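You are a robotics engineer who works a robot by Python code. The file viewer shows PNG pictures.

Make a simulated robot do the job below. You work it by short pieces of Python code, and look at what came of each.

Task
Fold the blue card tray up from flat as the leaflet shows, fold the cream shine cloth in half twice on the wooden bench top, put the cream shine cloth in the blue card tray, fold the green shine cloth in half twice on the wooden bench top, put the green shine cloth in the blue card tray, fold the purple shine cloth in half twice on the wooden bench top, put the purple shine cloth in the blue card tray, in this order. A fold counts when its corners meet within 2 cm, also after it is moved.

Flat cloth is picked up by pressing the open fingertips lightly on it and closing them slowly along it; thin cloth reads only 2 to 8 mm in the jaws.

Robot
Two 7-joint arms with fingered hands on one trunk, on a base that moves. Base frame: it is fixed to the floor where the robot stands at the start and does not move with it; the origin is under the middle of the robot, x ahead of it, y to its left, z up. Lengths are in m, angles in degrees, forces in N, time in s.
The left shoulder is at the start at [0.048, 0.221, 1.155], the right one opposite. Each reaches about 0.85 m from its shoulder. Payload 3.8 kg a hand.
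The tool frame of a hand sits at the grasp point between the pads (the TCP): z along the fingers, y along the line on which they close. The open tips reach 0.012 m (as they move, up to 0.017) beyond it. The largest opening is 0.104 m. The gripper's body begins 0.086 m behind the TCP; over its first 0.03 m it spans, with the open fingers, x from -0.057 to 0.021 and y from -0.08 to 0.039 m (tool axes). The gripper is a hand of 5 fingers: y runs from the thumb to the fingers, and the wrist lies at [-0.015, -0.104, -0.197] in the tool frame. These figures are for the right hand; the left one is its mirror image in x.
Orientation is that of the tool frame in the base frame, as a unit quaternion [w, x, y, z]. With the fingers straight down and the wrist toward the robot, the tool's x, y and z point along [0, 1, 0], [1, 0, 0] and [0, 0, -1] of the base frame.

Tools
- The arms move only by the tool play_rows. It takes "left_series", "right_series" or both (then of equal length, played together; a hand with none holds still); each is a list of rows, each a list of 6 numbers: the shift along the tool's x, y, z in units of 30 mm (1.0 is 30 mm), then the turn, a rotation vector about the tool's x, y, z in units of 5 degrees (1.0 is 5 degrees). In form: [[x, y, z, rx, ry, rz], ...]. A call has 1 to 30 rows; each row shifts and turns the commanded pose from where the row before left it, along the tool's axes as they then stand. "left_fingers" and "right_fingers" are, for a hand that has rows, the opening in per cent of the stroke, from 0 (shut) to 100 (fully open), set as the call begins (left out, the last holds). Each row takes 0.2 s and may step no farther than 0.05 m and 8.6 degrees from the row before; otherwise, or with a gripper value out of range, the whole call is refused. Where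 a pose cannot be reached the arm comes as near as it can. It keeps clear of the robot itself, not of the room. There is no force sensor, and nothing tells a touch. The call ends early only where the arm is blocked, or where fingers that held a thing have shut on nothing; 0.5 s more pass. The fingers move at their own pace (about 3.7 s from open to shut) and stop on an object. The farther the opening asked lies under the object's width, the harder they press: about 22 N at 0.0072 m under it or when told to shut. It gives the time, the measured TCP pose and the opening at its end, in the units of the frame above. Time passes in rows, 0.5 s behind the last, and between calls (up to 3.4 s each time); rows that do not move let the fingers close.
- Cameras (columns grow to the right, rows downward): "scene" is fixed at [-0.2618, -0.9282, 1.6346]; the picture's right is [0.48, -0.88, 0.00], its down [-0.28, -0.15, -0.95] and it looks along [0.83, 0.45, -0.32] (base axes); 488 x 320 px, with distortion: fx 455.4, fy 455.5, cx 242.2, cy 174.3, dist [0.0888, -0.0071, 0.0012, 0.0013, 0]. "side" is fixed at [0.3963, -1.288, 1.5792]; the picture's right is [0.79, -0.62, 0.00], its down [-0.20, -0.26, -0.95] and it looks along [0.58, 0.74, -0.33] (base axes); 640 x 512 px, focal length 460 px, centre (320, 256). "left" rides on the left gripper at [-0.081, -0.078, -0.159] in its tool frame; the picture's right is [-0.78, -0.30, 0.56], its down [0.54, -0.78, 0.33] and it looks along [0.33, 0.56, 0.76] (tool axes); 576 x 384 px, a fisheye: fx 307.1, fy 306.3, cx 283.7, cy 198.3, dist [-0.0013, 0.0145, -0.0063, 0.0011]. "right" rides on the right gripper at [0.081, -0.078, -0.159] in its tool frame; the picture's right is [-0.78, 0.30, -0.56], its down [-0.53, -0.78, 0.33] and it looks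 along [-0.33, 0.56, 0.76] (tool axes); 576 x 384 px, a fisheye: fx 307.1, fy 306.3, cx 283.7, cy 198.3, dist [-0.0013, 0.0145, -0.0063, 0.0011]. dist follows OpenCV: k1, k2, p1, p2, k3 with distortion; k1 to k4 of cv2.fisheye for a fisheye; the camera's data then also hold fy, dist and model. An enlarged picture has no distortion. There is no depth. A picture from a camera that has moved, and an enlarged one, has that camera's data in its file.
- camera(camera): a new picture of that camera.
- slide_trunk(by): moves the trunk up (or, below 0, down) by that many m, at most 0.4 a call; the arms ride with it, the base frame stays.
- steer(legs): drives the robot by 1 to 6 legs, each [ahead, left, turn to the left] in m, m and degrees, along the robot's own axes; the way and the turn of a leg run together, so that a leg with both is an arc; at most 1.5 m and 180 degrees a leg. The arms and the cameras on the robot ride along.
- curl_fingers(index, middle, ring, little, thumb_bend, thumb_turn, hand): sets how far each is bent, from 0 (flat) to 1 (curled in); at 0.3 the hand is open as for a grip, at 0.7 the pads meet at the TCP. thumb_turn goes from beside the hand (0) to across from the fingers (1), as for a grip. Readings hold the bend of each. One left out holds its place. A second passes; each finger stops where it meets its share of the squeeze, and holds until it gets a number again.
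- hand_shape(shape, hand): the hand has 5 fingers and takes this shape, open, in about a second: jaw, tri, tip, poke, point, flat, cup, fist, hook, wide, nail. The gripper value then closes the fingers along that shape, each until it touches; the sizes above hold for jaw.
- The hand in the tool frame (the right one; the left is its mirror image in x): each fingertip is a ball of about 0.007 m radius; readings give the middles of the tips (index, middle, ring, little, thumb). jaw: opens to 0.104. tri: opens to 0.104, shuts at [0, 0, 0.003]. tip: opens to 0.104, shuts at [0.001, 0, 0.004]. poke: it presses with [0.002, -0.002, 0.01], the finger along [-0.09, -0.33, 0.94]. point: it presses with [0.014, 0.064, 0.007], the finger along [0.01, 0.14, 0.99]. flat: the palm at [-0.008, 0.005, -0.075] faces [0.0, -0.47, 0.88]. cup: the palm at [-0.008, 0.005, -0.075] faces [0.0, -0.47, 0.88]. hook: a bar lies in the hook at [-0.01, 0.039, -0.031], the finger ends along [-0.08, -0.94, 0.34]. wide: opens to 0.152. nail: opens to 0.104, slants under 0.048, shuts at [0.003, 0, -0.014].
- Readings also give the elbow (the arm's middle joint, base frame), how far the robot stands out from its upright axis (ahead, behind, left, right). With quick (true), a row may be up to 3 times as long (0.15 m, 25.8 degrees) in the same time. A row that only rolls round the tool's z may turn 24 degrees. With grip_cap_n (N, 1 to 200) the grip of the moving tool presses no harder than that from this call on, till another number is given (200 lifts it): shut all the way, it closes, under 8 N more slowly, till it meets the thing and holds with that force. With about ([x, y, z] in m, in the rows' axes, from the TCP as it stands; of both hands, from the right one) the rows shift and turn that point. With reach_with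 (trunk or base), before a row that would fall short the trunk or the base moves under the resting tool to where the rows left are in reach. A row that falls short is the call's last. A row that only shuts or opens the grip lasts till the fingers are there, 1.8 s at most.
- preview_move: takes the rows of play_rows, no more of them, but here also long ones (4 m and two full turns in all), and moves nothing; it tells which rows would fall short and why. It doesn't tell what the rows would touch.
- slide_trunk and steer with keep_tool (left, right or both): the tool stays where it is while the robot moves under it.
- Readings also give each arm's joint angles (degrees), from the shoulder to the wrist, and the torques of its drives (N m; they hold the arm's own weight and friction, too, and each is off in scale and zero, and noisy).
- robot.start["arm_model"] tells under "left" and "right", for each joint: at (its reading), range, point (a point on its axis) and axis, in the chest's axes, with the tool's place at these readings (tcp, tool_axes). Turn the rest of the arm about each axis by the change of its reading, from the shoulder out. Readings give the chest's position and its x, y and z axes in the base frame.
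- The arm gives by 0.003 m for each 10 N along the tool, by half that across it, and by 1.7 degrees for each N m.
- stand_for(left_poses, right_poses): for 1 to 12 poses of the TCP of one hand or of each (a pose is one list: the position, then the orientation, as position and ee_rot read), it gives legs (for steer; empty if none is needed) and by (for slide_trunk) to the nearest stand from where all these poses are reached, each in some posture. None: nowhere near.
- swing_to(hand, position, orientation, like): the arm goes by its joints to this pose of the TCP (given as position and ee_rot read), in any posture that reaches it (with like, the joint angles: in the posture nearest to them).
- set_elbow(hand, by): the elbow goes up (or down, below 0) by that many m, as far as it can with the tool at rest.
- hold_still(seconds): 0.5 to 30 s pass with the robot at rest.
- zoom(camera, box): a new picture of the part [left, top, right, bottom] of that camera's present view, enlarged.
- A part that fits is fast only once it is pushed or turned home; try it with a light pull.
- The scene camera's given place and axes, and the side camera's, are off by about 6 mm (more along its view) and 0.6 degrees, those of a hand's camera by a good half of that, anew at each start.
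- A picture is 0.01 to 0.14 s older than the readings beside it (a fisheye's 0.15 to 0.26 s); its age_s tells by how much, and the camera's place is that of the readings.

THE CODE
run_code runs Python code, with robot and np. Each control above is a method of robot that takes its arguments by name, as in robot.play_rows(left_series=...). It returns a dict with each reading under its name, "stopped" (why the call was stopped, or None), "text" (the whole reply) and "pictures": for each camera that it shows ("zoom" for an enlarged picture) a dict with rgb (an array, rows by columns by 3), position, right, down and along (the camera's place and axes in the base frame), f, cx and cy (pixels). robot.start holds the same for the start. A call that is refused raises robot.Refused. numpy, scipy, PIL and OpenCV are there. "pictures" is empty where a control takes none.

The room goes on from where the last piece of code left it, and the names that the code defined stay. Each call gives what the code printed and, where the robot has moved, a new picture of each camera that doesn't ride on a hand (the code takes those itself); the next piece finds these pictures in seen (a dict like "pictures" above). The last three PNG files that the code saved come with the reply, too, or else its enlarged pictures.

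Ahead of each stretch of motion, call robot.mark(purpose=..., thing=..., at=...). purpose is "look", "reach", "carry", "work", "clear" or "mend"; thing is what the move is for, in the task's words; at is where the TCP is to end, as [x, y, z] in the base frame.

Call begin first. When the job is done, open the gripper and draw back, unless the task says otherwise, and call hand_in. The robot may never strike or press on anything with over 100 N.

Request:
begin()

```text
The code runs in /workdir/runs/start0.
time: 0.0
left_position: [0.5812, 0.1403, 1.0337]
left_ee_rot: [-0.001, 0.706, 0.708, 0.0]
left_finger_gap: 0.1036
left_shape: jaw
left_bend: [0.3, 0.3, 0.3, 0.3, 0.3, 0.97]
left_fingertips: [[-0.0063, 0.0581, 0.0035], [0.0113, 0.0587, 0.004], [0.0283, 0.0597, -0.001], [0.0425, 0.0574, -0.0187], [-0.0004, -0.0591, 0.0018]]
left_joint angles: [79.7, 38.9, -55.1, 101.0, 50.0, -92.0, 48.3]
left_joint torques: [15.18, -0.47, 5.34, 2.32, -0.59, 0.39, -0.19]
left_elbow: [0.2841, 0.3849, 1.0968]
right_position: [0.5118, -0.302, 1.0091]
right_ee_rot: [0.002, 0.705, 0.709, 0.002]
right_finger_gap: 0.1036
right_shape: jaw
right_bend: [0.3, 0.3, 0.3, 0.3, 0.3, 0.97]
right_fingertips: [[0.0061, 0.0584, 0.0037], [-0.0117, 0.0595, 0.0045], [-0.0282, 0.0594, 0.0008], [-0.0434, 0.0579, -0.0186], [0.0, -0.0584, 0.0021]]
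right_joint angles: [50.6, 67.7, -27.6, 117.3, -119.5, 82.6, -144.4]
right_joint torques: [11.2, 6.15, 7.36, 1.32, -0.4, -0.67, 0.1]
right_elbow: [0.1509, -0.4859, 1.0831]
trunk travel left (down, up): [-0.233, 0.224]
robot x, y, heading: [-0.0011, 0.0015, -0.1]
stands out: [0.66, 0.38, 0.47, 0.56]
chest position: [0.0085, 0.0, 1.1602]
chest axes: [[0.9912, 0.0, -0.1321], [0.0, 1.0, 0.0], [0.1321, 0.0, 0.9912]]
at 0 s; pictures: scene, side
```

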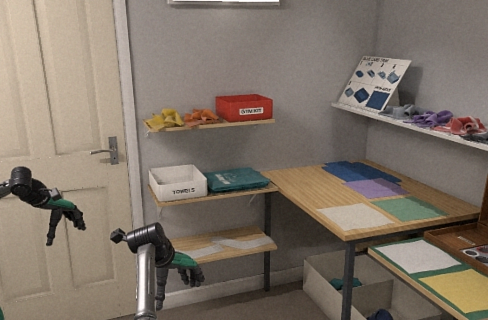

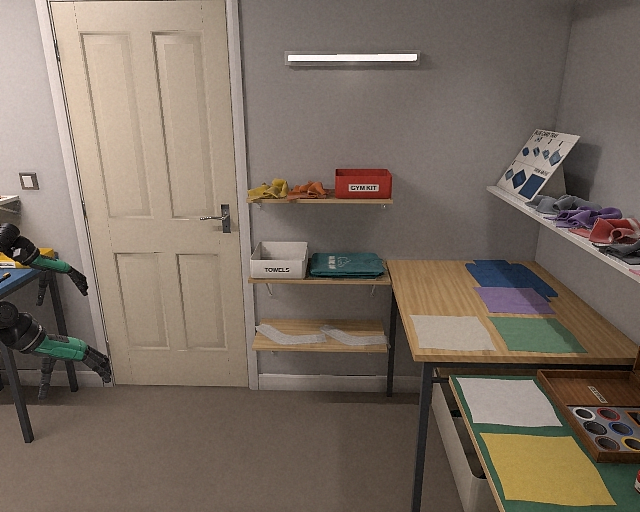

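```python
print(robot.start.keys())
for k,v in robot.start['pictures'].items():
    print(k,{a:(b if a!='rgb' else b.shape) for a,b in v.items()})
print(robot.start['arm_model'])
r1=robot.zoom(camera='side',box=[485,115,595,215])
r2=robot.zoom(camera='scene',box=[325,45,425,125])
r3=robot.zoom(camera='side',box=[400,240,620,380])
```

```text
dict_keys(['stopped', 'text', 'time', 'left_position', 'left_ee_rot', 'left_finger_gap', 'left_shape', 'left_bend', 'left_fingertips', 'left_joint angles', 'left_joint torques', 'left_elbow', 'right_position', 'right_ee_rot', 'right_finger_gap', 'right_shape', 'right_bend', 'right_fingertips', 'right_joint angles', 'right_joint torques', 'right_elbow', 'trunk travel left (down, up)', 'robot x, y, heading', 'stands out', 'chest position', 'chest axes', 'pictures', 'arm_model'])
scene {'position': array([-0.2618, -0.9282,  1.6346]), 'right': array([ 0.4771, -0.8788,  0.    ]), 'down': array([-0.2771, -0.1504, -0.949 ]), 'along': array([ 0.834 ,  0.4528, -0.3153]), 'f': 455.4, 'cx': 242.2, 'cy': 174.3, 'fy': 455.5, 'dist': array([ 0.0888, -0.0071,  0.0012,  0.0013,  0.    ]), 'model': 'radial', 'age_s': 0.111, 'rgb': (320, 488, 3)}
right {'position': array([ 0.4319, -0.2206,  1.1672]), 'right': array([ 0.2964, -0.7752,  0.5579]), 'down': array([-0.7739, -0.5372, -0.3354]), 'along': array([ 0.5596, -0.3324, -0.7591]), 'f': 307.1, 'cx': 283.7, 'cy': 198.3, 'fy': 306.3, 'dist': array([-0.0013,  0.0145, -0.0063,  0.0011]), 'model': 'fisheye', 'age_s': 0.189, 'rgb': (384, 576, 3)}
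left {'position': array([0.5036, 0.0589, 1.1921]), 'right': array([-0.299 , -0.7752, -0.5564]), 'down': array([-0.7774,  0.536 , -0.3291]), 'along': array([ 0.5534,  0.3342, -0.763 ]), 'f': 307.1, 'cx': 283.7, 'cy': 198.3, 'fy': 306.3, 'dist': array([-0.0013,  0.0145, -0.0063,  0.0011]), 'model': 'fisheye', 'age_s': 0.242, 'rgb': (384, 576, 3)}
side {'position': array([ 0.3963, -1.288 ,  1.5792]), 'right': array([ 0.7858, -0.6185,  0.    ]), 'down': array([-0.2018, -0.2564, -0.9453]), 'along': array([ 0.5847,  0.7427, -0.3263]), 'f': 460.3, 'cx': 320.0, 'cy': 256.0, 'age_s': 0.062, 'rgb': (512, 640, 3)}
{'left': {'at': [79.72, 38.86, -55.08, 101.01, 50.04, -92.0, 48.34], 'range': [[-66.0, 170.0], [-23.0, 147.0], [-147.0, 147.0], [2.0, 144.0], [-164.0, 164.0], [-115.0, 115.0], [-172.0, 172.0]], 'point': [[0.0397, 0.1521, 0.0002], [0.0397, 0.2211, 0.0002], [0.1068, 0.2761, -0.0119], [0.2814, 0.3855, -0.0263], [0.3544, 0.3217, 0.0237], [0.4549, 0.1552, 0.1328], [0.4934, 0.1553, 0.0936]], 'axis': [[0.0, -1.0, 0.0], [0.1781, 0.0, 0.984], [-0.7662, -0.6274, 0.1387], [0.2073, -0.4458, -0.8708], [-0.4506, 0.7466, -0.4895], [-0.5324, -0.6648, -0.5239], [-0.7004, -0.0016, 0.7137]], 'slides': [False, False, False, False, False, False, False], 'tcp': [0.5841, 0.1406, -0.0492], 'tool_axes': [[-0.0012, 1.0, 0.001], [0.9915, 0.0011, 0.1298], [0.1298, 0.0012, -0.9915]]}, 'right': {'at': [50.64, 67.69, -27.64, 117.25, -119.49, 82.56, -144.44], 'range': [[-66.0, 170.0], [-23.0, 147.0], [-147.0, 147.0], [2.0, 144.0], [-164.0, 164.0], [-115.0, 115.0], [-172.0, 172.0]], 'point': [[0.0397, -0.152, 0.0002], [0.0397, -0.2211, 0.0002], [0.0654, -0.3021, -0.0208], [0.1518, -0.486, -0.0578], [0.2409, -0.4471, -0.0085], [0.3881, -0.3177, 0.098], [0.4269, -0.3175, 0.059]], 'axis': [[0.0, -1.0, 0.0],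 [-0.634, 0.0, -0.7733], [0.2936, -0.9251, -0.2407], [-0.3396, -0.3363, 0.8784], [0.66, 0.5802, 0.4772], [-0.4162, 0.8112, -0.4107], [0.7057, 0.0033, -0.7085]], 'slides': [False, False, False, False, False, False, False], 'tcp': [0.5186, -0.3021, -0.0831], 'tool_axes': [[-0.0051, 1.0, -0.0004], [0.9905, 0.0051, 0.1372], [0.1372, 0.0003, -0.9905]]}}
at 0 s; pictures: 002_zoom.png, 003_zoom.png, 004_zoom.png
```

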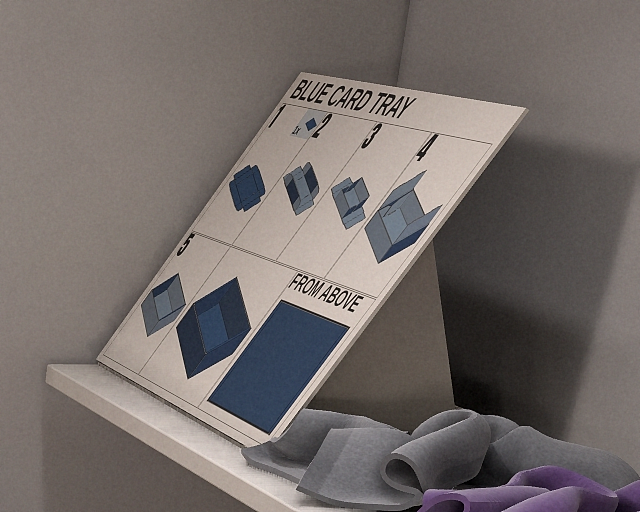

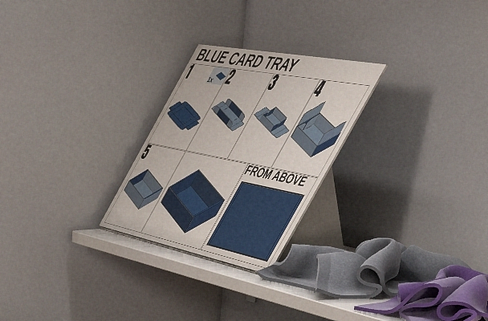

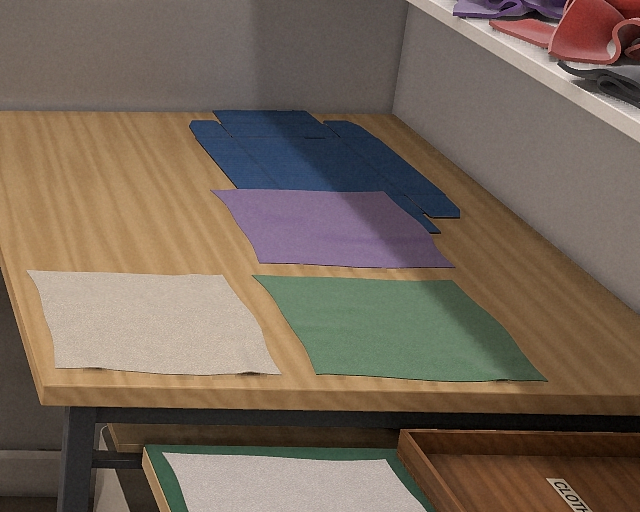

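```python
from PIL import Image
import cv2
def Z(cam,box,name=None,up=1):
    r=robot.zoom(camera=cam,box=box)
    p=r['pictures']['zoom']
    if name:
        im=Image.fromarray(p['rgb'])
        if up!=1: im=im.resize((int(im.width*up),int(im.height*up)),Image.LANCZOS)
        im.save(name)
    return p
a=Z('scene',[348,58,406,96],'a.png',2.5)
b=Z('side',[510,133,574,185],'b.png',2)
c=Z('side',[455,245,575,335],'c.png',2)
print({k:v for k,v in c.items() if k!='rgb'})
```

```text
{'position': array([ 0.3963, -1.288 ,  1.5792]), 'right': array([ 0.7858, -0.6185,  0.    ]), 'down': array([-0.2018, -0.2564, -0.9453]), 'along': array([ 0.5847,  0.7427, -0.3263]), 'f': 2454.7, 'cx': -720.0, 'cy': 74.7, 'age_s': 0.062}
at 0 s; pictures: a.png, b.png, c.png
```

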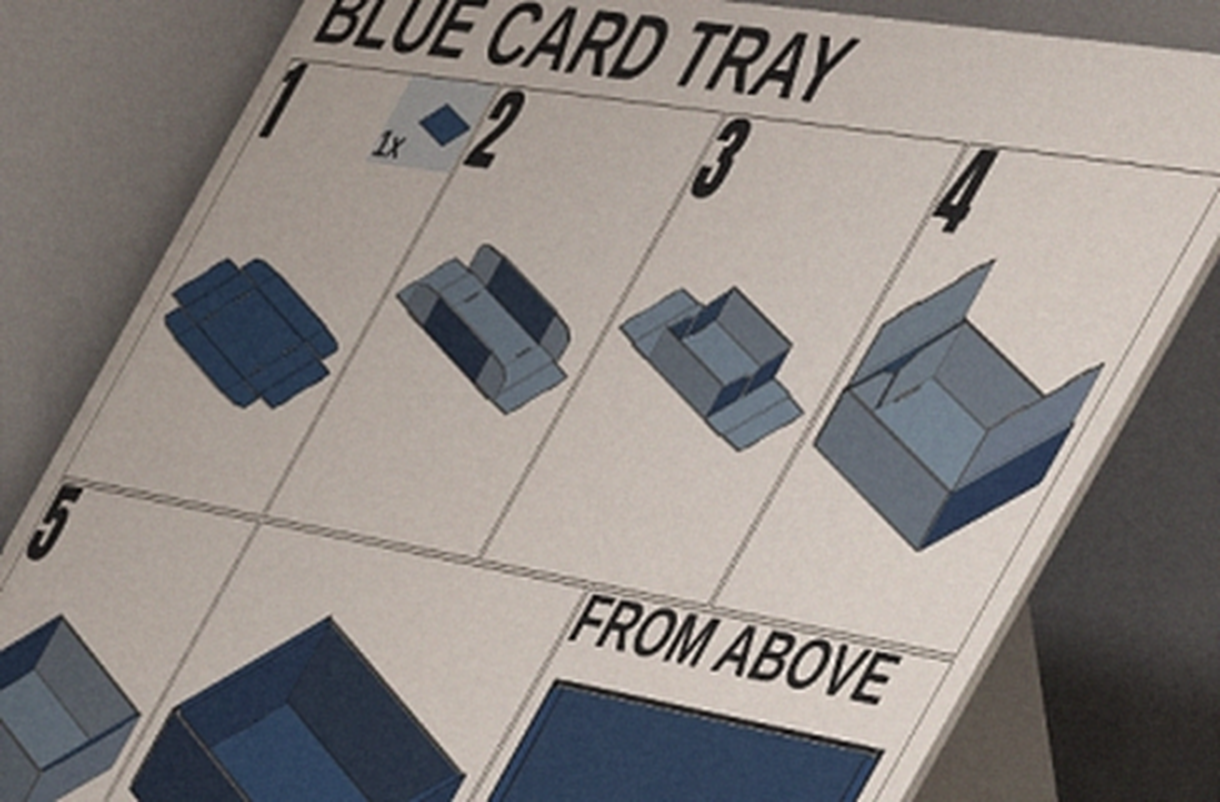

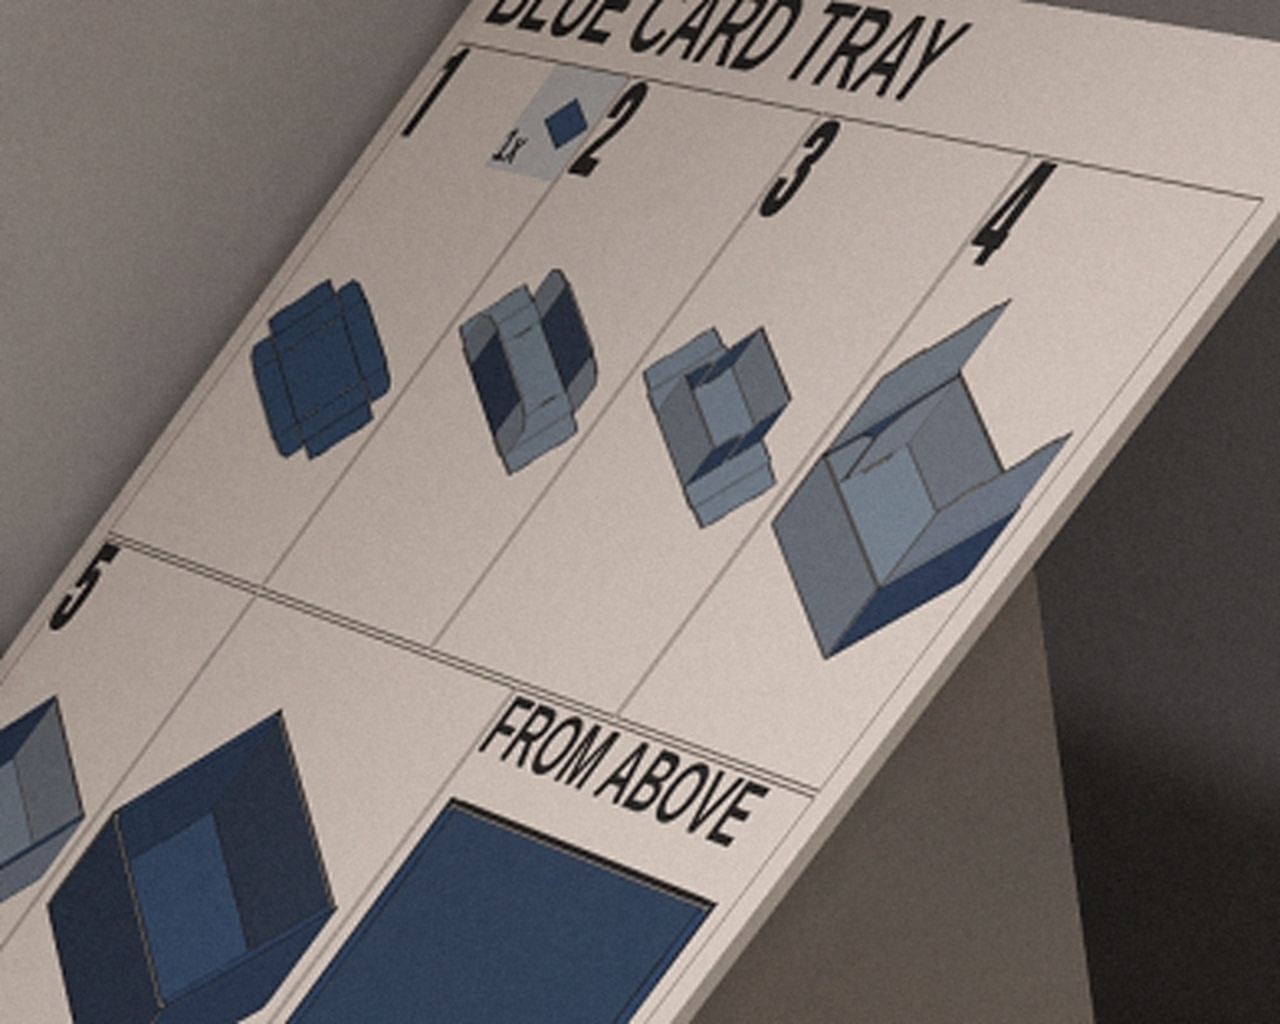

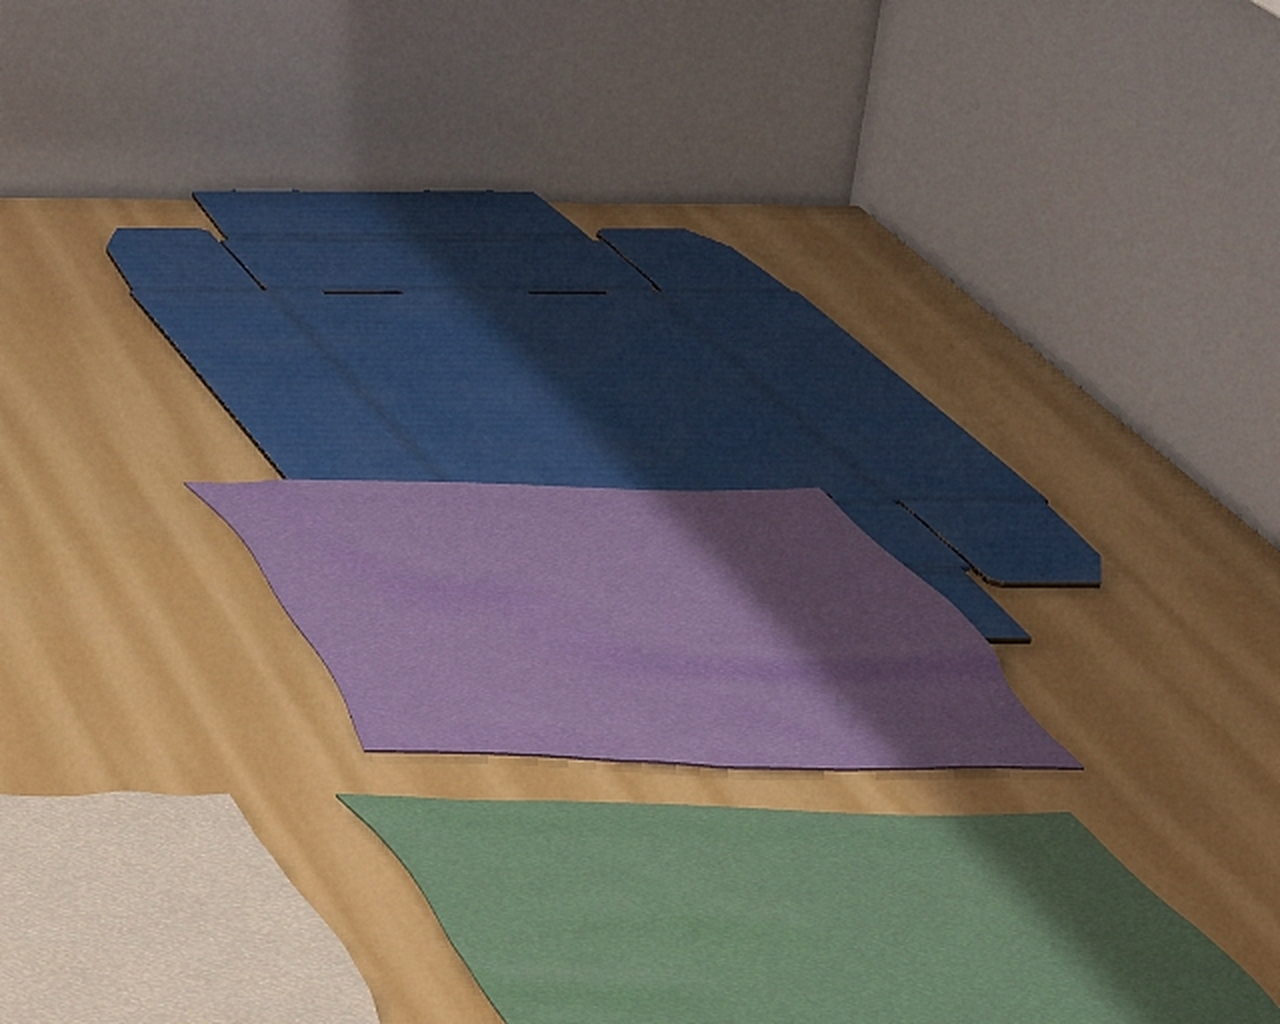

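```python
def ray(p,u,v):
    f=p['f'];fy=p.get('fy',f)
    x=(u-p['cx'])/f;y=(v-p['cy'])/fy
    if 'dist' in p and p.get('model')=='fisheye':
        pt=cv2.fisheye.undistortPoints(np.array([[[u,v]]],float),np.array([[f,0,p['cx']],[0,fy,p['cy']],[0,0,1]]),np.array(p['dist'],float).reshape(4,1))
        x,y=pt[0,0]
    elif 'dist' in p:
        pt=cv2.undistortPoints(np.array([[[u,v]]],float),np.array([[f,0,p['cx']],[0,fy,p['cy']],[0,0,1]]),np.array(p['dist'],float))
        x,y=pt[0,0]
    d=np.array(p['along'])+x*np.array(p['right'])+y*np.array(p['down'])
    return np.array(p['position'],float),d/np.linalg.norm(d)
def hit(p,u,v,z):
    o,d=ray(p,u,v);return o+d*(z-o[2])/d[2]
def tri(*obs):
    A=np.zeros((3,3));b=np.zeros(3);rs=[]
    for p,u,v in obs:
        o,d=ray(p,u,v);M=np.eye(3)-np.outer(d,d);A+=M;b+=M@o;rs.append((o,M))
    X=np.linalg.solve(A,b)
    return X,[round(float(np.linalg.norm(M@(X-o))),4) for o,M in rs]
def proj(p,X):
    X=np.atleast_2d(np.array(X,float))-np.array(p['position'])
    c=np.stack([X@np.array(p['right']),X@np.array(p['down']),X@np.array(p['along'])],1)
    f=p['f'];fy=p.get('fy',f)
    if 'dist' in p and p.get('model')=='fisheye':
        r=np.hypot(c[:,0],c[:,1]);th=np.arctan2(r,c[:,2]);k=p['dist']
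        td=th*(1+k[0]*th**2+k[1]*th**4+k[2]*th**6+k[3]*th**8)
        s=td/np.maximum(r,1e-9)
        return np.stack([p['cx']+f*c[:,0]*s,p['cy']+fy*c[:,1]*s],1)
    x=c[:,0]/c[:,2];y=c[:,1]/c[:,2]
    if 'dist' in p:
        k1,k2,p1,p2,k3=p['dist'];r2=x*x+y*y;s=1+k1*r2+k2*r2**2+k3*r2**3
        x,y=x*s+2*p1*x*y+p2*(r2+2*x*x),y*s+p1*(r2+2*y*y)+2*p2*x*y
    return np.stack([p['cx']+f*x,p['cy']+fy*y],1)
np.set_printoptions(precision=4,suppress=True,linewidth=160)
s1=Z('scene',[305,150,465,255],'a.png',2.5)
s2=Z('side',[380,240,640,390],'b.png',2)
s3=Z('scene',[315,152,415,212],'c.png',2.5)
print(s1['rgb'].shape,s2['rgb'].shape,s3['rgb'].shape)
sideC=c
```

```text
(321, 488, 3) (512, 640, 3) (321, 488, 3)
at 0 s; pictures: a.png, b.png, c.png
```

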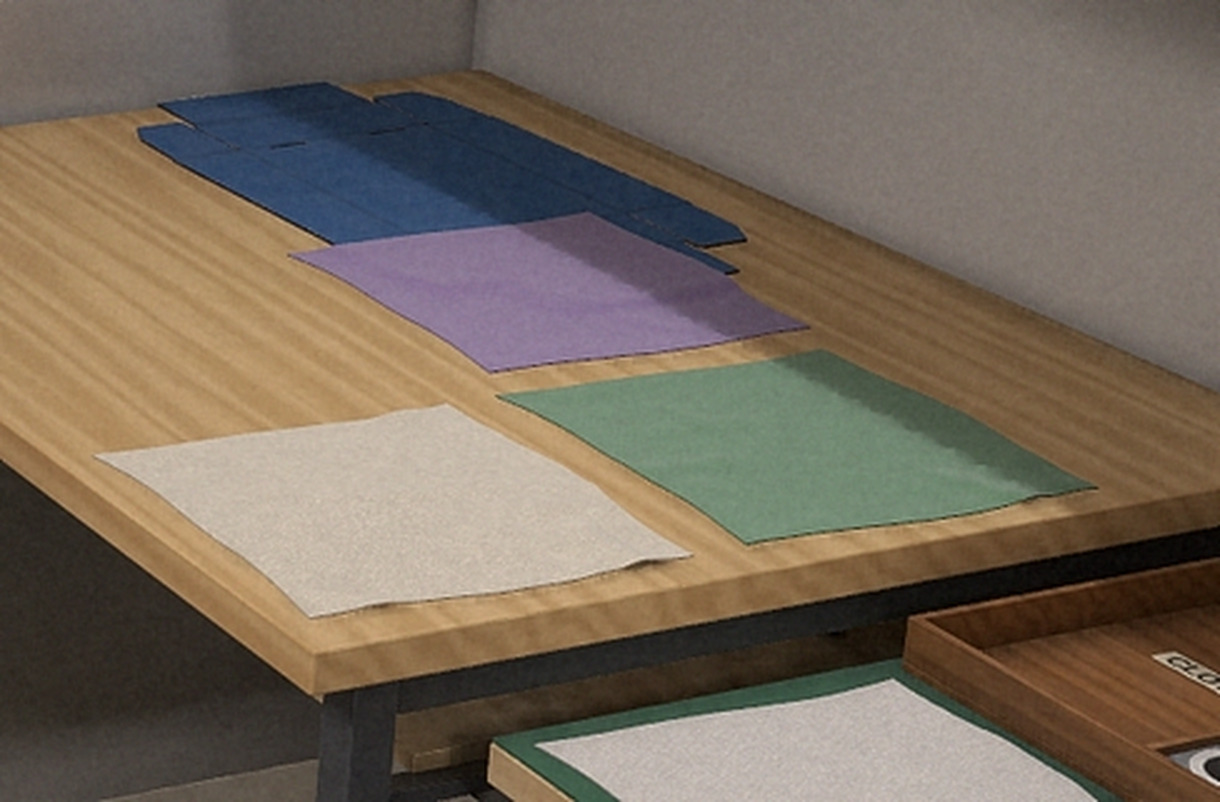

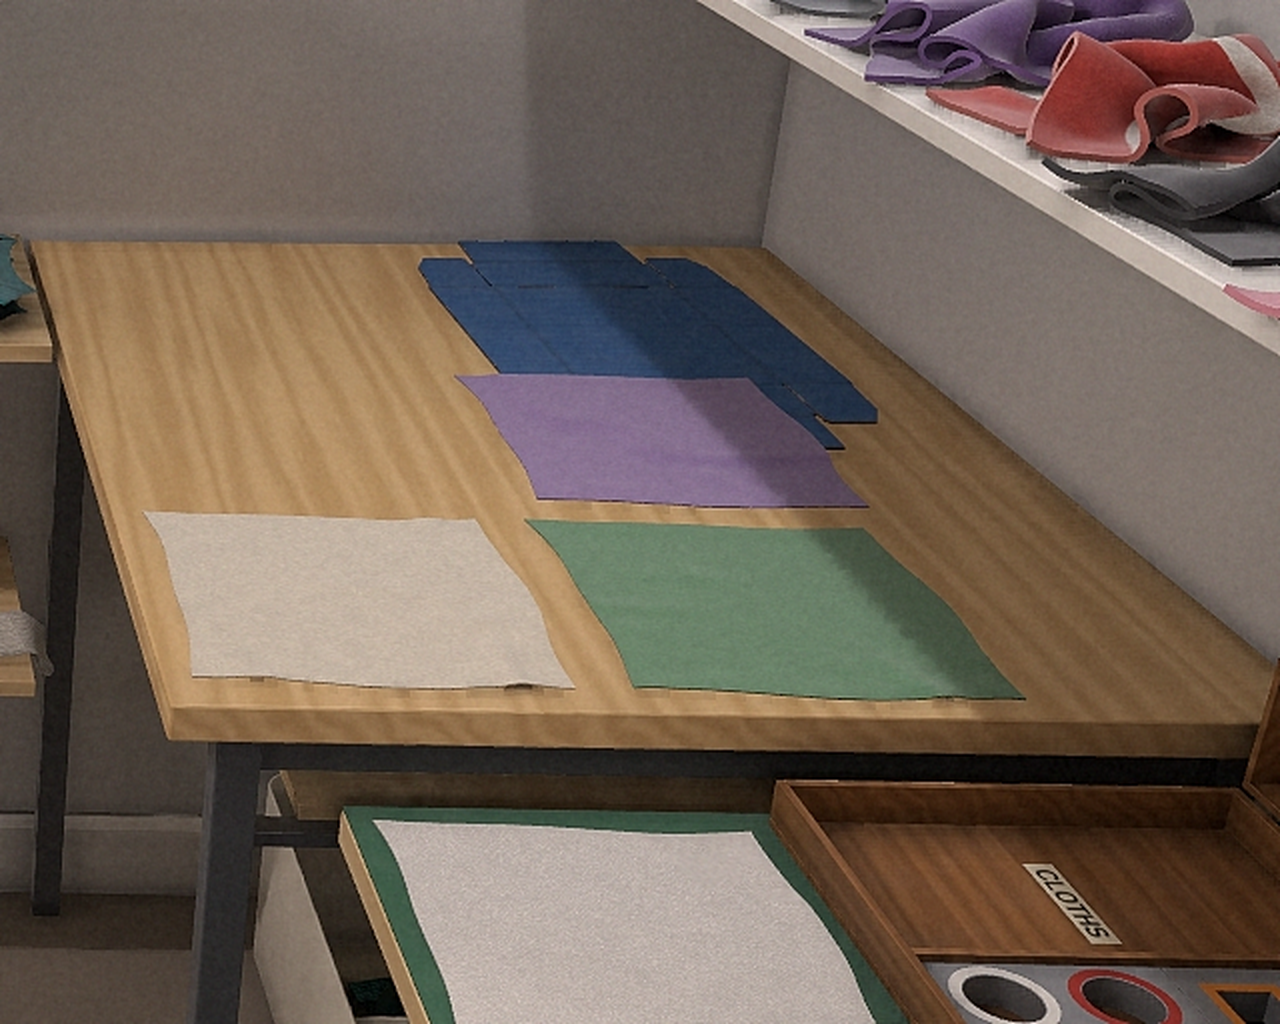

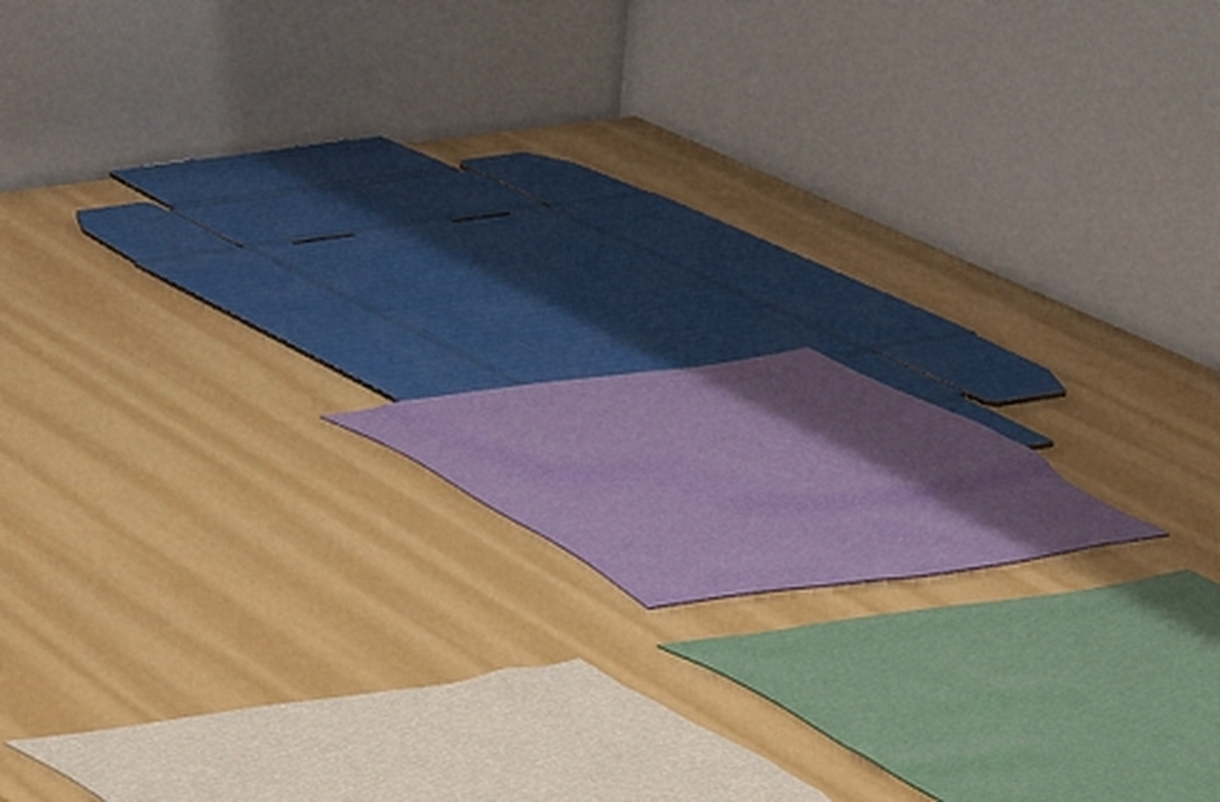

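```python
pts={'bench_near':((316,654),(171,708)),
'bench_far':((482,70),(766,248)),
'cream_FL':((94,456),(145,512)),'cream_BL':((447,404),(477,519)),'cream_BR':((692,556),(576,688)),'cream_FR':((310,617),(191,676)),
'green_FL':((497,396),(525,519)),'green_BL':((823,349),(864,528)),'green_BR':((1099,488),(1026,698)),'green_FR':((748,544),(635,686)),
'purp_FL':((289,254),(455,376)),'purp_BL':((589,211),(750,378)),'purp_BR':((810,327),(868,506)),'purp_FR':((492,372),(538,498)),
'blank_a':((158,103),(458,241)),'blank_b':((329,82),(615,241)),'blank_c':((738,270),(845,447)),'blank_d':((747,239),(877,420))}
P3={}
for k,(a,b) in pts.items():
    X,e=tri((s1,a[0]/2.5,a[1]/2.5),(s2,b[0]/2,b[1]/2));P3[k]=X
    print(k,X,e)
```

```text
bench_near [ 1.39   -0.4965  0.8287] [0.0024, 0.0024]
bench_far [ 2.4488 -0.3167  0.8471] [0.0036, 0.0036]
cream_FL [ 1.5825 -0.3053  0.8309] [0.0022, 0.0022]
cream_BL [ 1.7535 -0.4701  0.8361] [0.0031, 0.0031]
cream_BR [ 1.5991 -0.6457  0.8345] [0.0034, 0.0034]
cream_FR [ 1.4248 -0.4827  0.8323] [0.0025, 0.0025]
green_FL [ 1.7753 -0.4949  0.8387] [0.0034, 0.0034]
green_BL [ 1.9414 -0.6584  0.8439] [0.0039, 0.0039]
green_BR [ 1.7865 -0.8337  0.8446] [0.005, 0.005]
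green_FR [ 1.6244 -0.6705  0.8376] [0.0039, 0.0039]
purp_FL [ 1.963  -0.3075  0.8401] [0.0025, 0.0025]
purp_BL [ 2.133  -0.4705  0.8474] [0.0031, 0.0031]
purp_BR [ 1.9745 -0.6449  0.8456] [0.0041, 0.0041]
purp_FR [ 1.8096 -0.4832  0.8406] [0.0035, 0.0035]
blank_a [ 2.2425 -0.1187  0.8452] [0.0027, 0.0027]
blank_b [ 2.3407 -0.224   0.8522] [0.0035, 0.0035]
blank_c [ 2.0628 -0.5843  0.8458] [0.0038, 0.0038]
blank_d [ 2.1243 -0.5786  0.8487] [0.0044, 0.0044]
at 0 s; pictures: none, as the robot has not moved
```

```python
def topmap(p,z,O,ang,ur,vr,res=0.001,grid=0.05):
    U=np.array([np.cos(ang),np.sin(ang),0]);V=np.array([-np.sin(ang),np.cos(ang),0])
    us=np.arange(ur[1],ur[0],-res);vs=np.arange(vr[1],vr[0],-res)
    uu,vv=np.meshgrid(us,vs,indexing='ij')
    X=np.array([O[0],O[1],z])+uu.reshape(-1,1)*U+vv.reshape(-1,1)*V
    q=proj(p,X).reshape(len(us),len(vs),2).astype(np.float32)
    im=cv2.remap(p['rgb'],q[...,0],q[...,1],cv2.INTER_CUBIC)
    im=np.ascontiguousarray(im)
    if grid:
        ov=im.copy()
        for u in np.arange(np.ceil(ur[0]/grid)*grid,ur[1],grid):
            y=int(round((ur[1]-u)/res));cv2.line(ov,(0,y),(im.shape[1],y),(255,255,0),1);cv2.putText(im,'%.2f'%u,(2,y-2),0,0.4,(255,255,255),1);cv2.putText(ov,'%.2f'%u,(2,y-2),0,0.4,(255,255,255),1)
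        for v in np.arange(np.ceil(vr[0]/grid)*grid,vr[1],grid):
            x=int(round((vr[1]-v)/res));cv2.line(ov,(x,0),(x,im.shape[0]),(255,255,0),1);cv2.putText(im,'%.2f'%v,(x+2,12),0,0.4,(255,255,255),1);cv2.putText(ov,'%.2f'%v,(x+2,12),0,0.4,(255,255,255),1)
        im=cv2.addWeighted(im,0.75,ov,0.25,0)
    return im
z=0.835
for n,(u,v) in {'near':(171,708),'frontleft':(33,240),'far':(766,248),'rightback':(1255,724)}.items():
    print(n,hit(s2,u/2,v/2,z))
a=hit(s2,171/2,708/2,z);b=hit(s2,33/2,240/2,z);print(np.degrees(np.arctan2(*(b-a)[[1,0]])))
O=a.copy();ang=np.arctan2(*(b-a)[[1,0]])-np.pi/2
Image.fromarray(topmap(s2,z,O,ang,(-0.05,0.8),(-0.05,1.0))).save('a.png')
s4=Z('side',[235,150,435,360],'b.png',2)
s5=Z('scene',[130,80,330,300],'c.png',2.5)
```

```text
near [ 1.385 -0.5    0.835]
frontleft [1.9493 0.1626 0.835 ]
far [ 2.4932 -0.2952  0.835 ]
rightback [ 1.8928 -0.9233  0.835 ]
49.58226267727655
at 0 s; pictures: a.png, b.png, c.png
```

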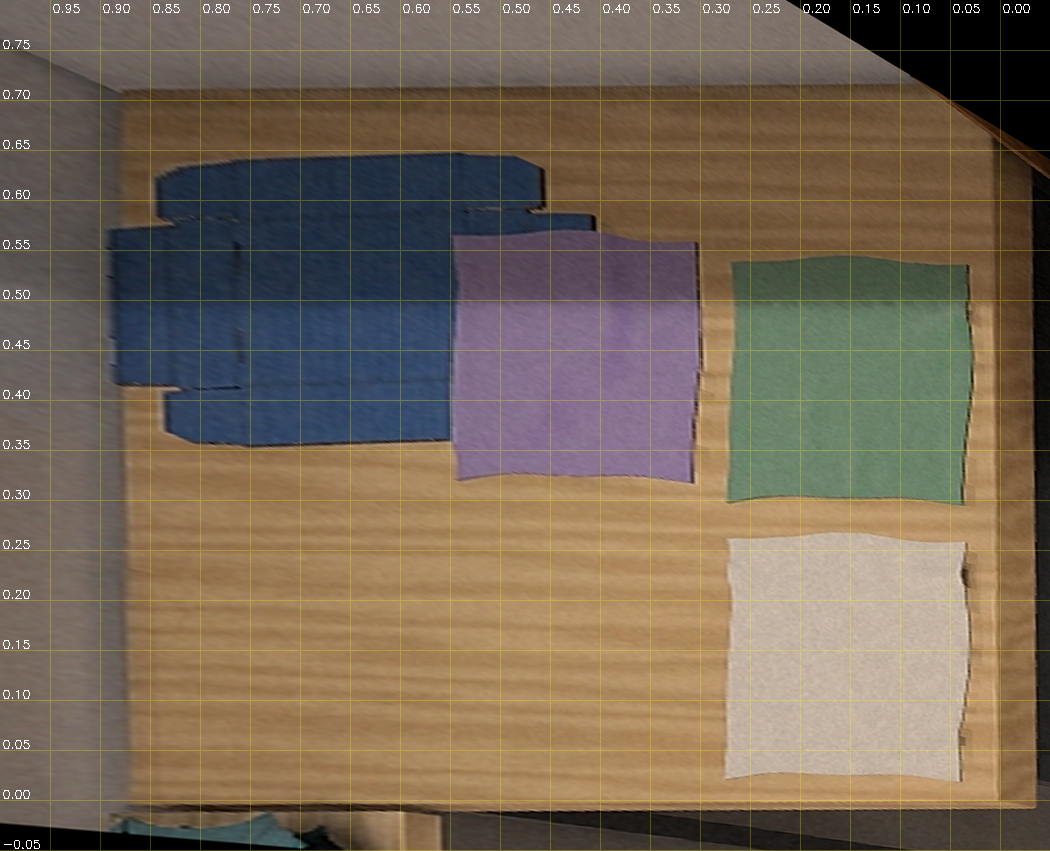

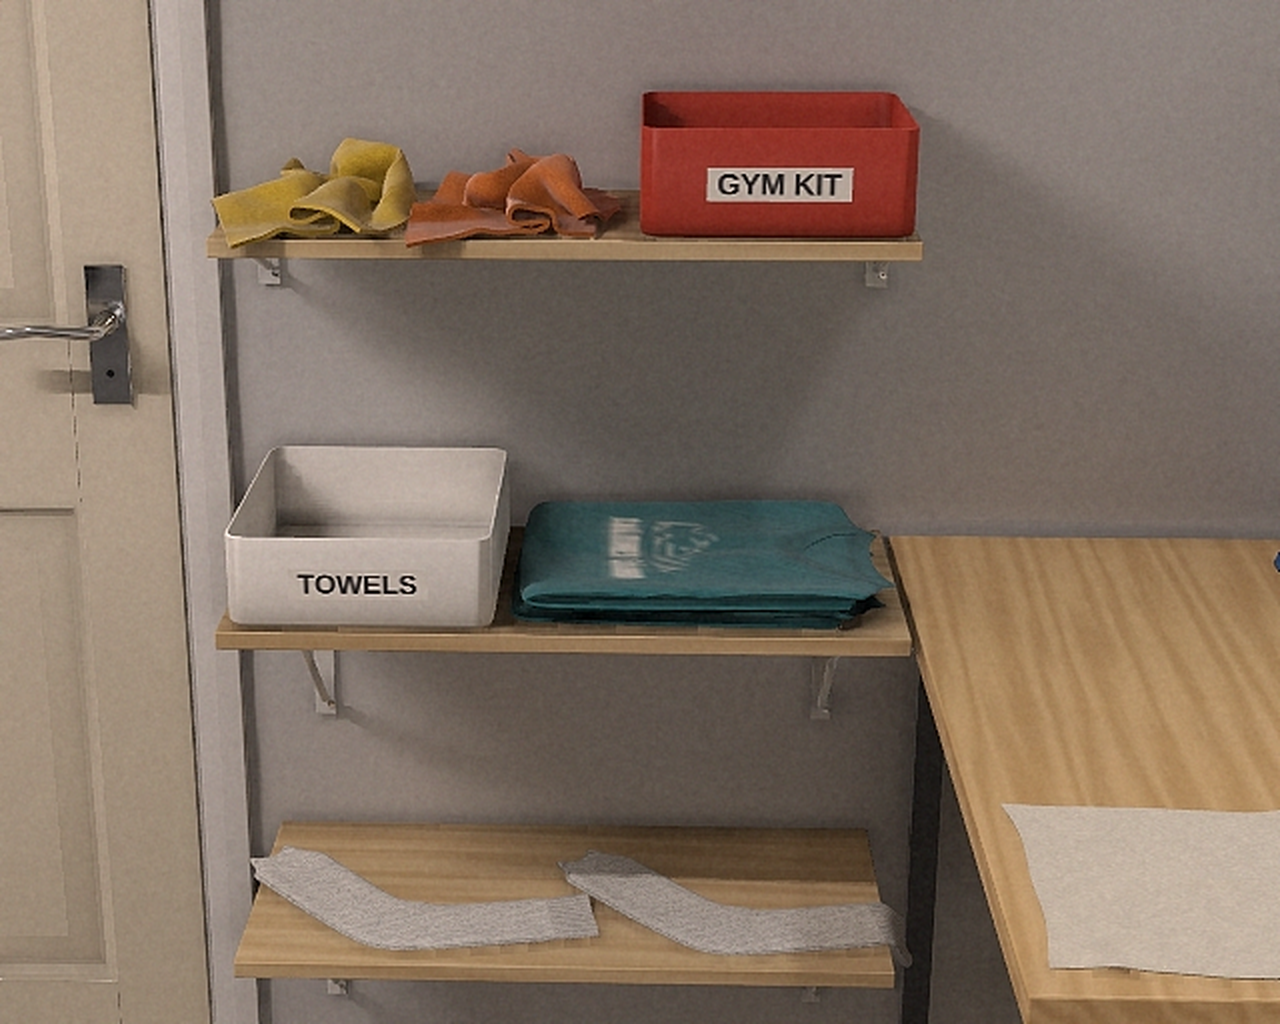

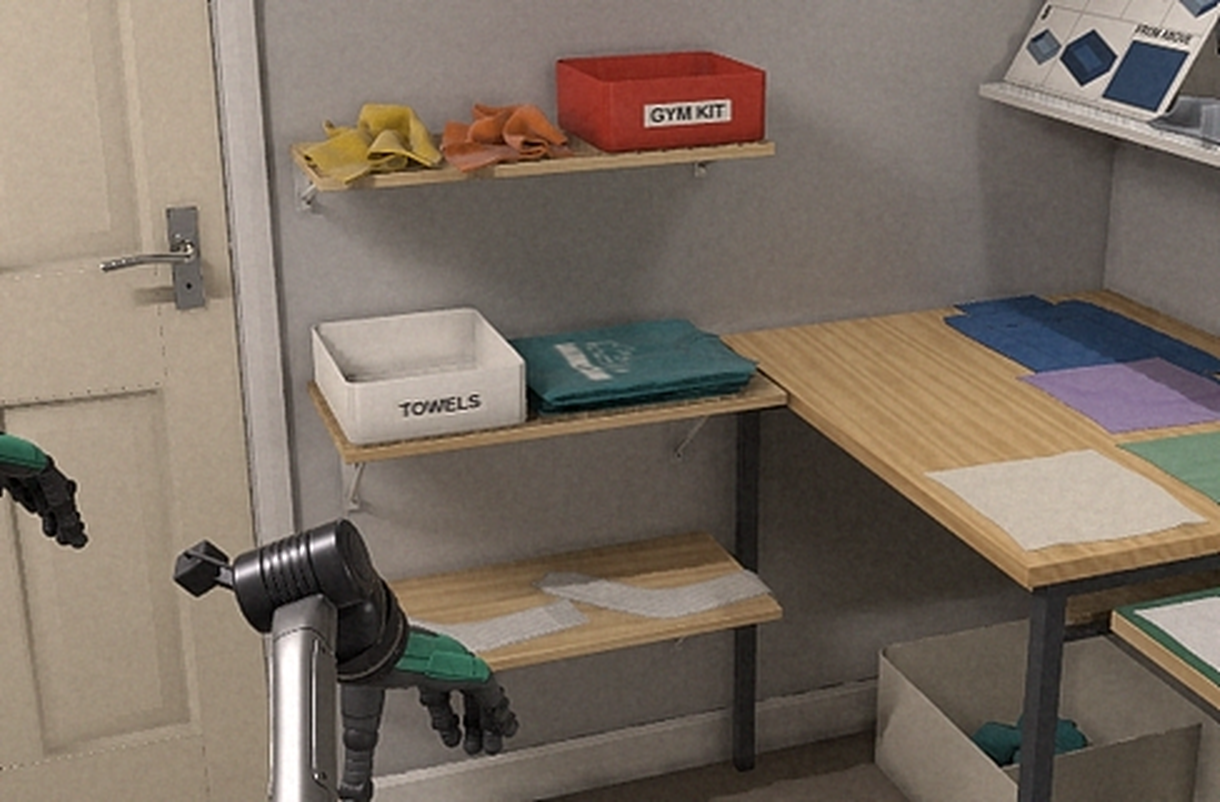

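```python
U=np.array([np.cos(ang),np.sin(ang),0]);V=np.array([-np.sin(ang),np.cos(ang),0])
def toB(X): 
    d=np.array(X)-np.array([O[0],O[1],0]);return np.array([d@U,d@V,d[2]])
def toW(b): return np.array([O[0],O[1],0])+b[0]*U+b[1]*V+np.array([0,0,b[2]])
print(np.degrees(ang),O)
for k,(a,b) in {'mid_L':((347,449),(217,632)),'mid_R':((786,392),(909,638)),'up_L':((319,179),(209,240)),'up_R':((774,142),(921,241)),'low_R':((781,609),(893,971)),'towel_top':((524,361),(490,538)),'gym_top':((766,70),(918,127)),'handle':((102,266),(0,332))}.items():
    X,e=tri((s5,a[0]/2.5,a[1]/2.5),(s4,b[0]/2,b[1]/2));print(k,toB(X),e)
sc=robot.start['pictures']['scene'];sd=robot.start['pictures']['side']
X,e=tri((sc,332,104),(sd,487,187));print('shelf',toB(X),e)
print('robot',toB([0,0,0]))
s6=Z('scene',[290,190,488,320],'a.png',2.5)
s7=Z('side',[400,330,640,512],'b.png',2)
Image.fromarray(np.hstack([robot.start['pictures']['left']['rgb'],robot.start['pictures']['right']['rgb']])).save('c.png')
```

```text
-40.41773732272345 [ 1.385 -0.5    0.835]
mid_L [-0.6265  0.6109  0.8282] [0.0018, 0.0018]
mid_R [-0.0123  0.594   0.8352] [0.0016, 0.0016]
up_L [-0.6287  0.6787  1.169 ] [0.0011, 0.0011]
up_R [-0.0134  0.6492  1.1781] [0.0002, 0.0002]
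low_R [-0.0097  0.5988  0.4971] [0.0043, 0.0043]
towel_top [-0.382   0.6286  0.9132] [0.0006, 0.0006]
gym_top [-0.0185  0.6688  1.2727] [0.0008, 0.0008]
handle [-0.8895  0.9077  1.0235] [0.0005, 0.0005]
shelf [0.4254 0.832  1.1976] [0.0018, 0.0018]
robot [-1.3787 -0.5173  0.    ]
at 0 s; pictures: a.png, b.png, c.png
```

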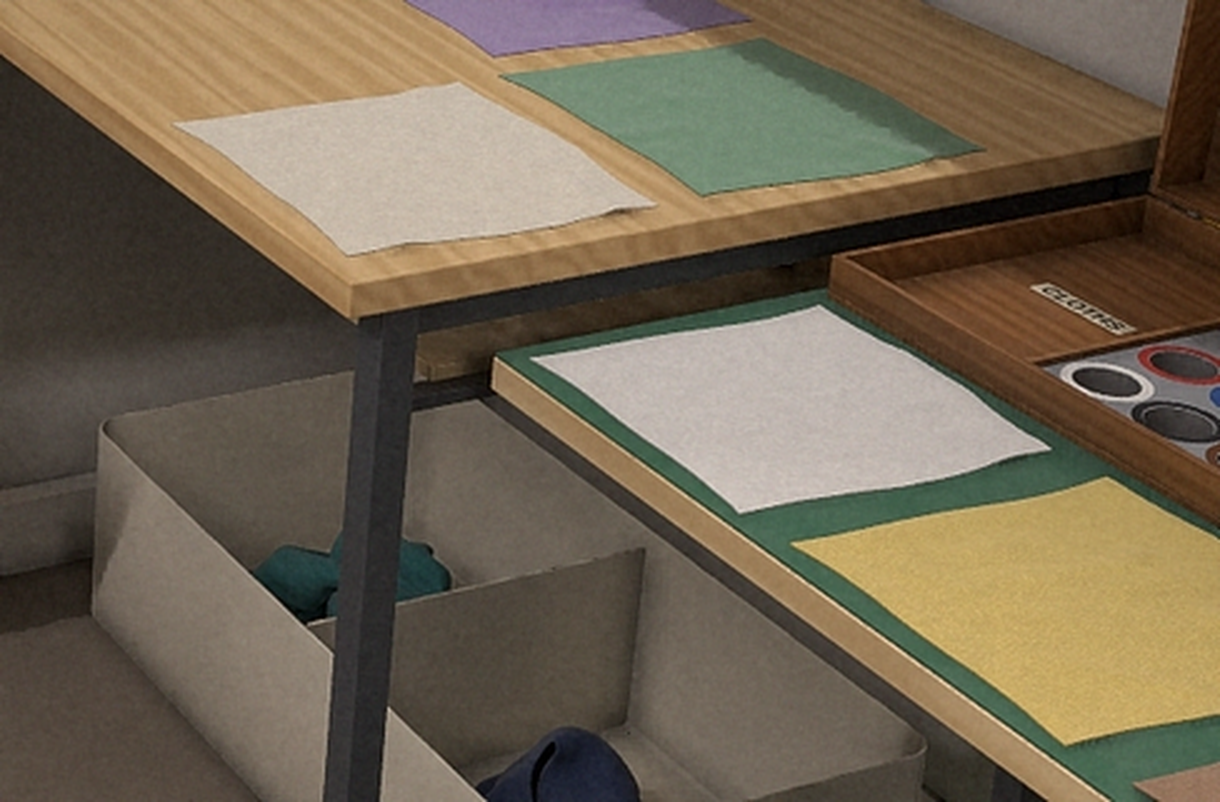

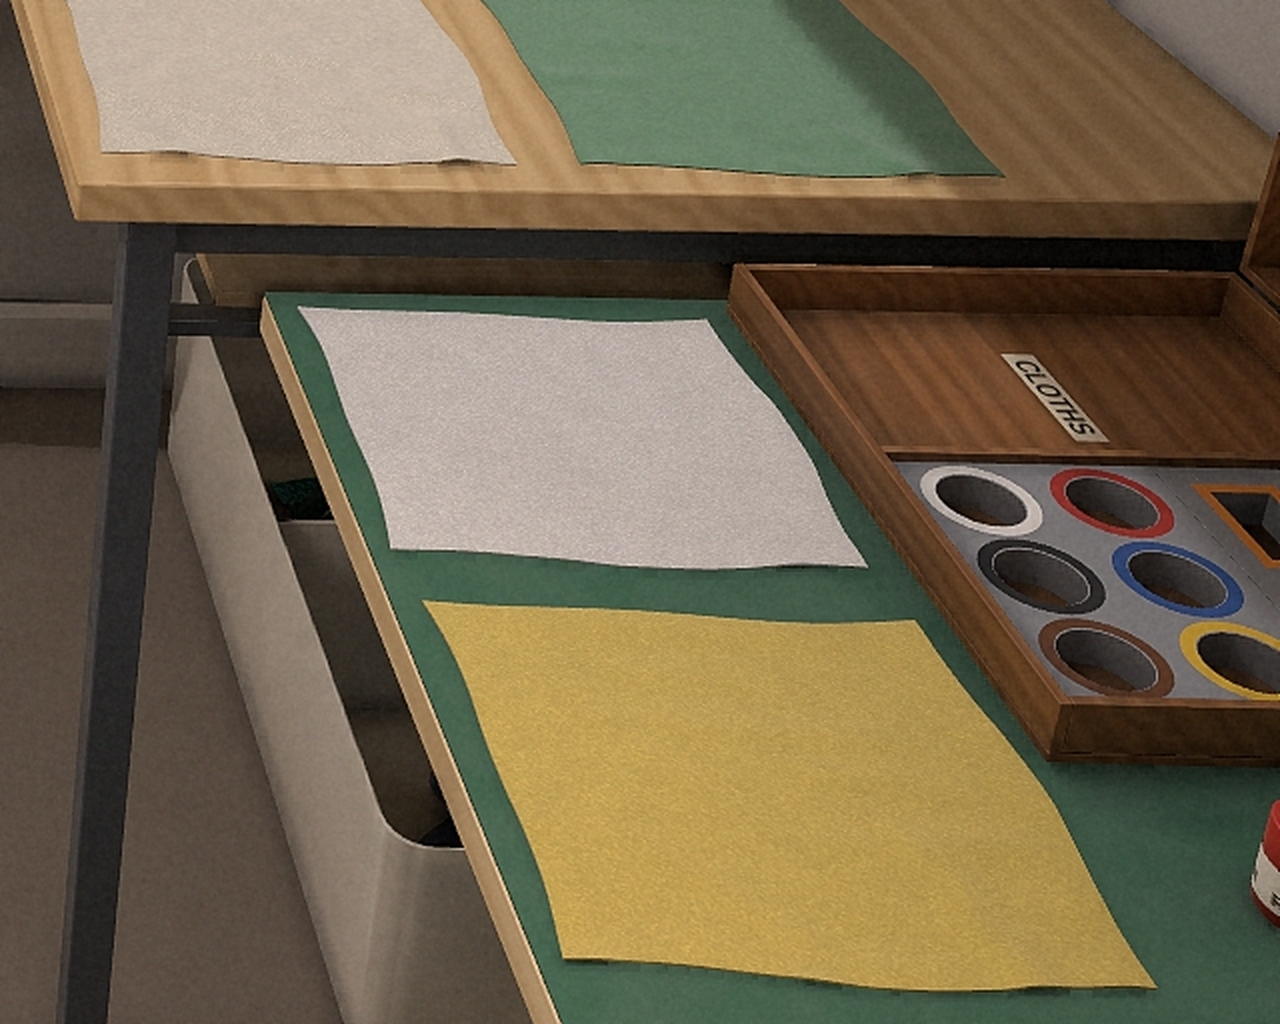

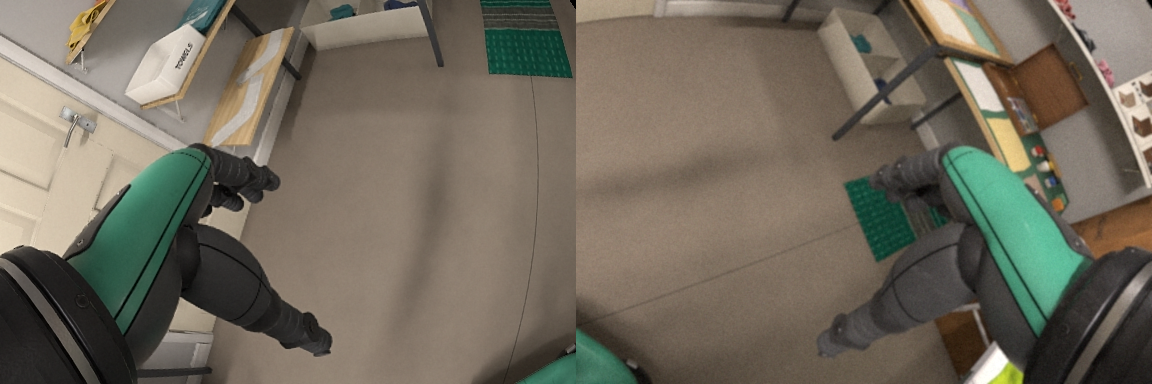

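```python
from scipy.spatial.transform import Rotation as Rot, Slerp
def q2R(q): return Rot.from_quat([q[1],q[2],q[3],q[0]]).as_matrix()
def R2q(R):
    q=Rot.from_matrix(R).as_quat();return [float(q[3]),float(q[0]),float(q[1]),float(q[2])]
def Rz(d): return Rot.from_euler('z',d,degrees=True).as_matrix()
def Rx(d): return Rot.from_euler('x',d,degrees=True).as_matrix()
def Ry(d): return Rot.from_euler('y',d,degrees=True).as_matrix()
R0=np.array([[0,1,0],[1,0,0],[0,0,-1.]])
AM=robot.start['arm_model']
def fk(h,q):
    m=AM[h];R=np.eye(3);t=np.zeros(3);pts=[];axs=[]
    for i in range(7):
        a=np.array(m['axis'][i]);a=a/np.linalg.norm(a);p=np.array(m['point'][i])
        pts.append(R@p+t);axs.append(R@a)
        Ri=Rot.from_rotvec(a*np.radians(q[i]-m['at'][i])).as_matrix()
        t=R@(p-Ri@p)+t;R=R@Ri
    return R@np.array(m['tcp'])+t,R@np.array(m['tool_axes']).T,np.array(pts),np.array(axs)
for h in ['left','right']:
    p,R,pts,axs=fk(h,AM[h]['at'])
    print(h,'wrist pts in tool',(pts[5]-p)@R,(pts[6]-p)@R,'axis7',axs[6]@R, 'axis6',axs[5]@R)
    print(fk(h,[0,0,0,2,0,0,0])[2])
RB=Rz(np.degrees(ang))
def pose(b,yaw=0): return list(map(float,toW(b)))+R2q(RB@Rz(yaw)@R0)
for L,Rr in [([pose([0.15,0.6,0.845])],[pose([0.15,0.35,0.845])]),([pose([0.42,0.65,0.845])],[pose([0.42,0.35,0.845])])]:
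    r=robot.stand_for(left_poses=L,right_poses=Rr);print(r)
```

```text
left wrist pts in tool [ 0.0149 -0.1045 -0.1972] [ 0.015  -0.0714 -0.1533] axis7 [-0.     -0.6018 -0.7986] axis6 [-0.6647 -0.5966  0.4496]
[[ 0.0397  0.1521  0.0002]
 [ 0.0397  0.2211  0.0002]
 [ 0.0398  0.2211 -0.0874]
 [ 0.0694  0.2212 -0.2918]
 [ 0.0435  0.2211 -0.3978]
 [ 0.0514  0.2211 -0.6206]
 [ 0.0533  0.2211 -0.6756]]
right wrist pts in tool [-0.015  -0.1045 -0.1973] [-0.015  -0.0714 -0.1533] axis7 [-0.      0.6018  0.7986] axis6 [ 0.8135 -0.4645  0.3499]
[[ 0.0397 -0.152   0.0002]
 [ 0.0397 -0.2211  0.0002]
 [ 0.0398 -0.2211 -0.0873]
 [ 0.0694 -0.2211 -0.2917]
 [ 0.0434 -0.2211 -0.3976]
 [ 0.0512 -0.221  -0.6205]
 [ 0.0531 -0.2211 -0.6755]]
{'stopped': None, 'text': 'legs: [[1.2, -0.3, 0.0]]\nby: -0.2', 'legs': [[1.2, -0.3, 0.0]], 'by': -0.2, 'pictures': {}}
{'stopped': None, 'text': 'legs: None\nby: None', 'legs': None, 'by': None, 'pictures': {}}
at 0 s; pictures: scene, side
```

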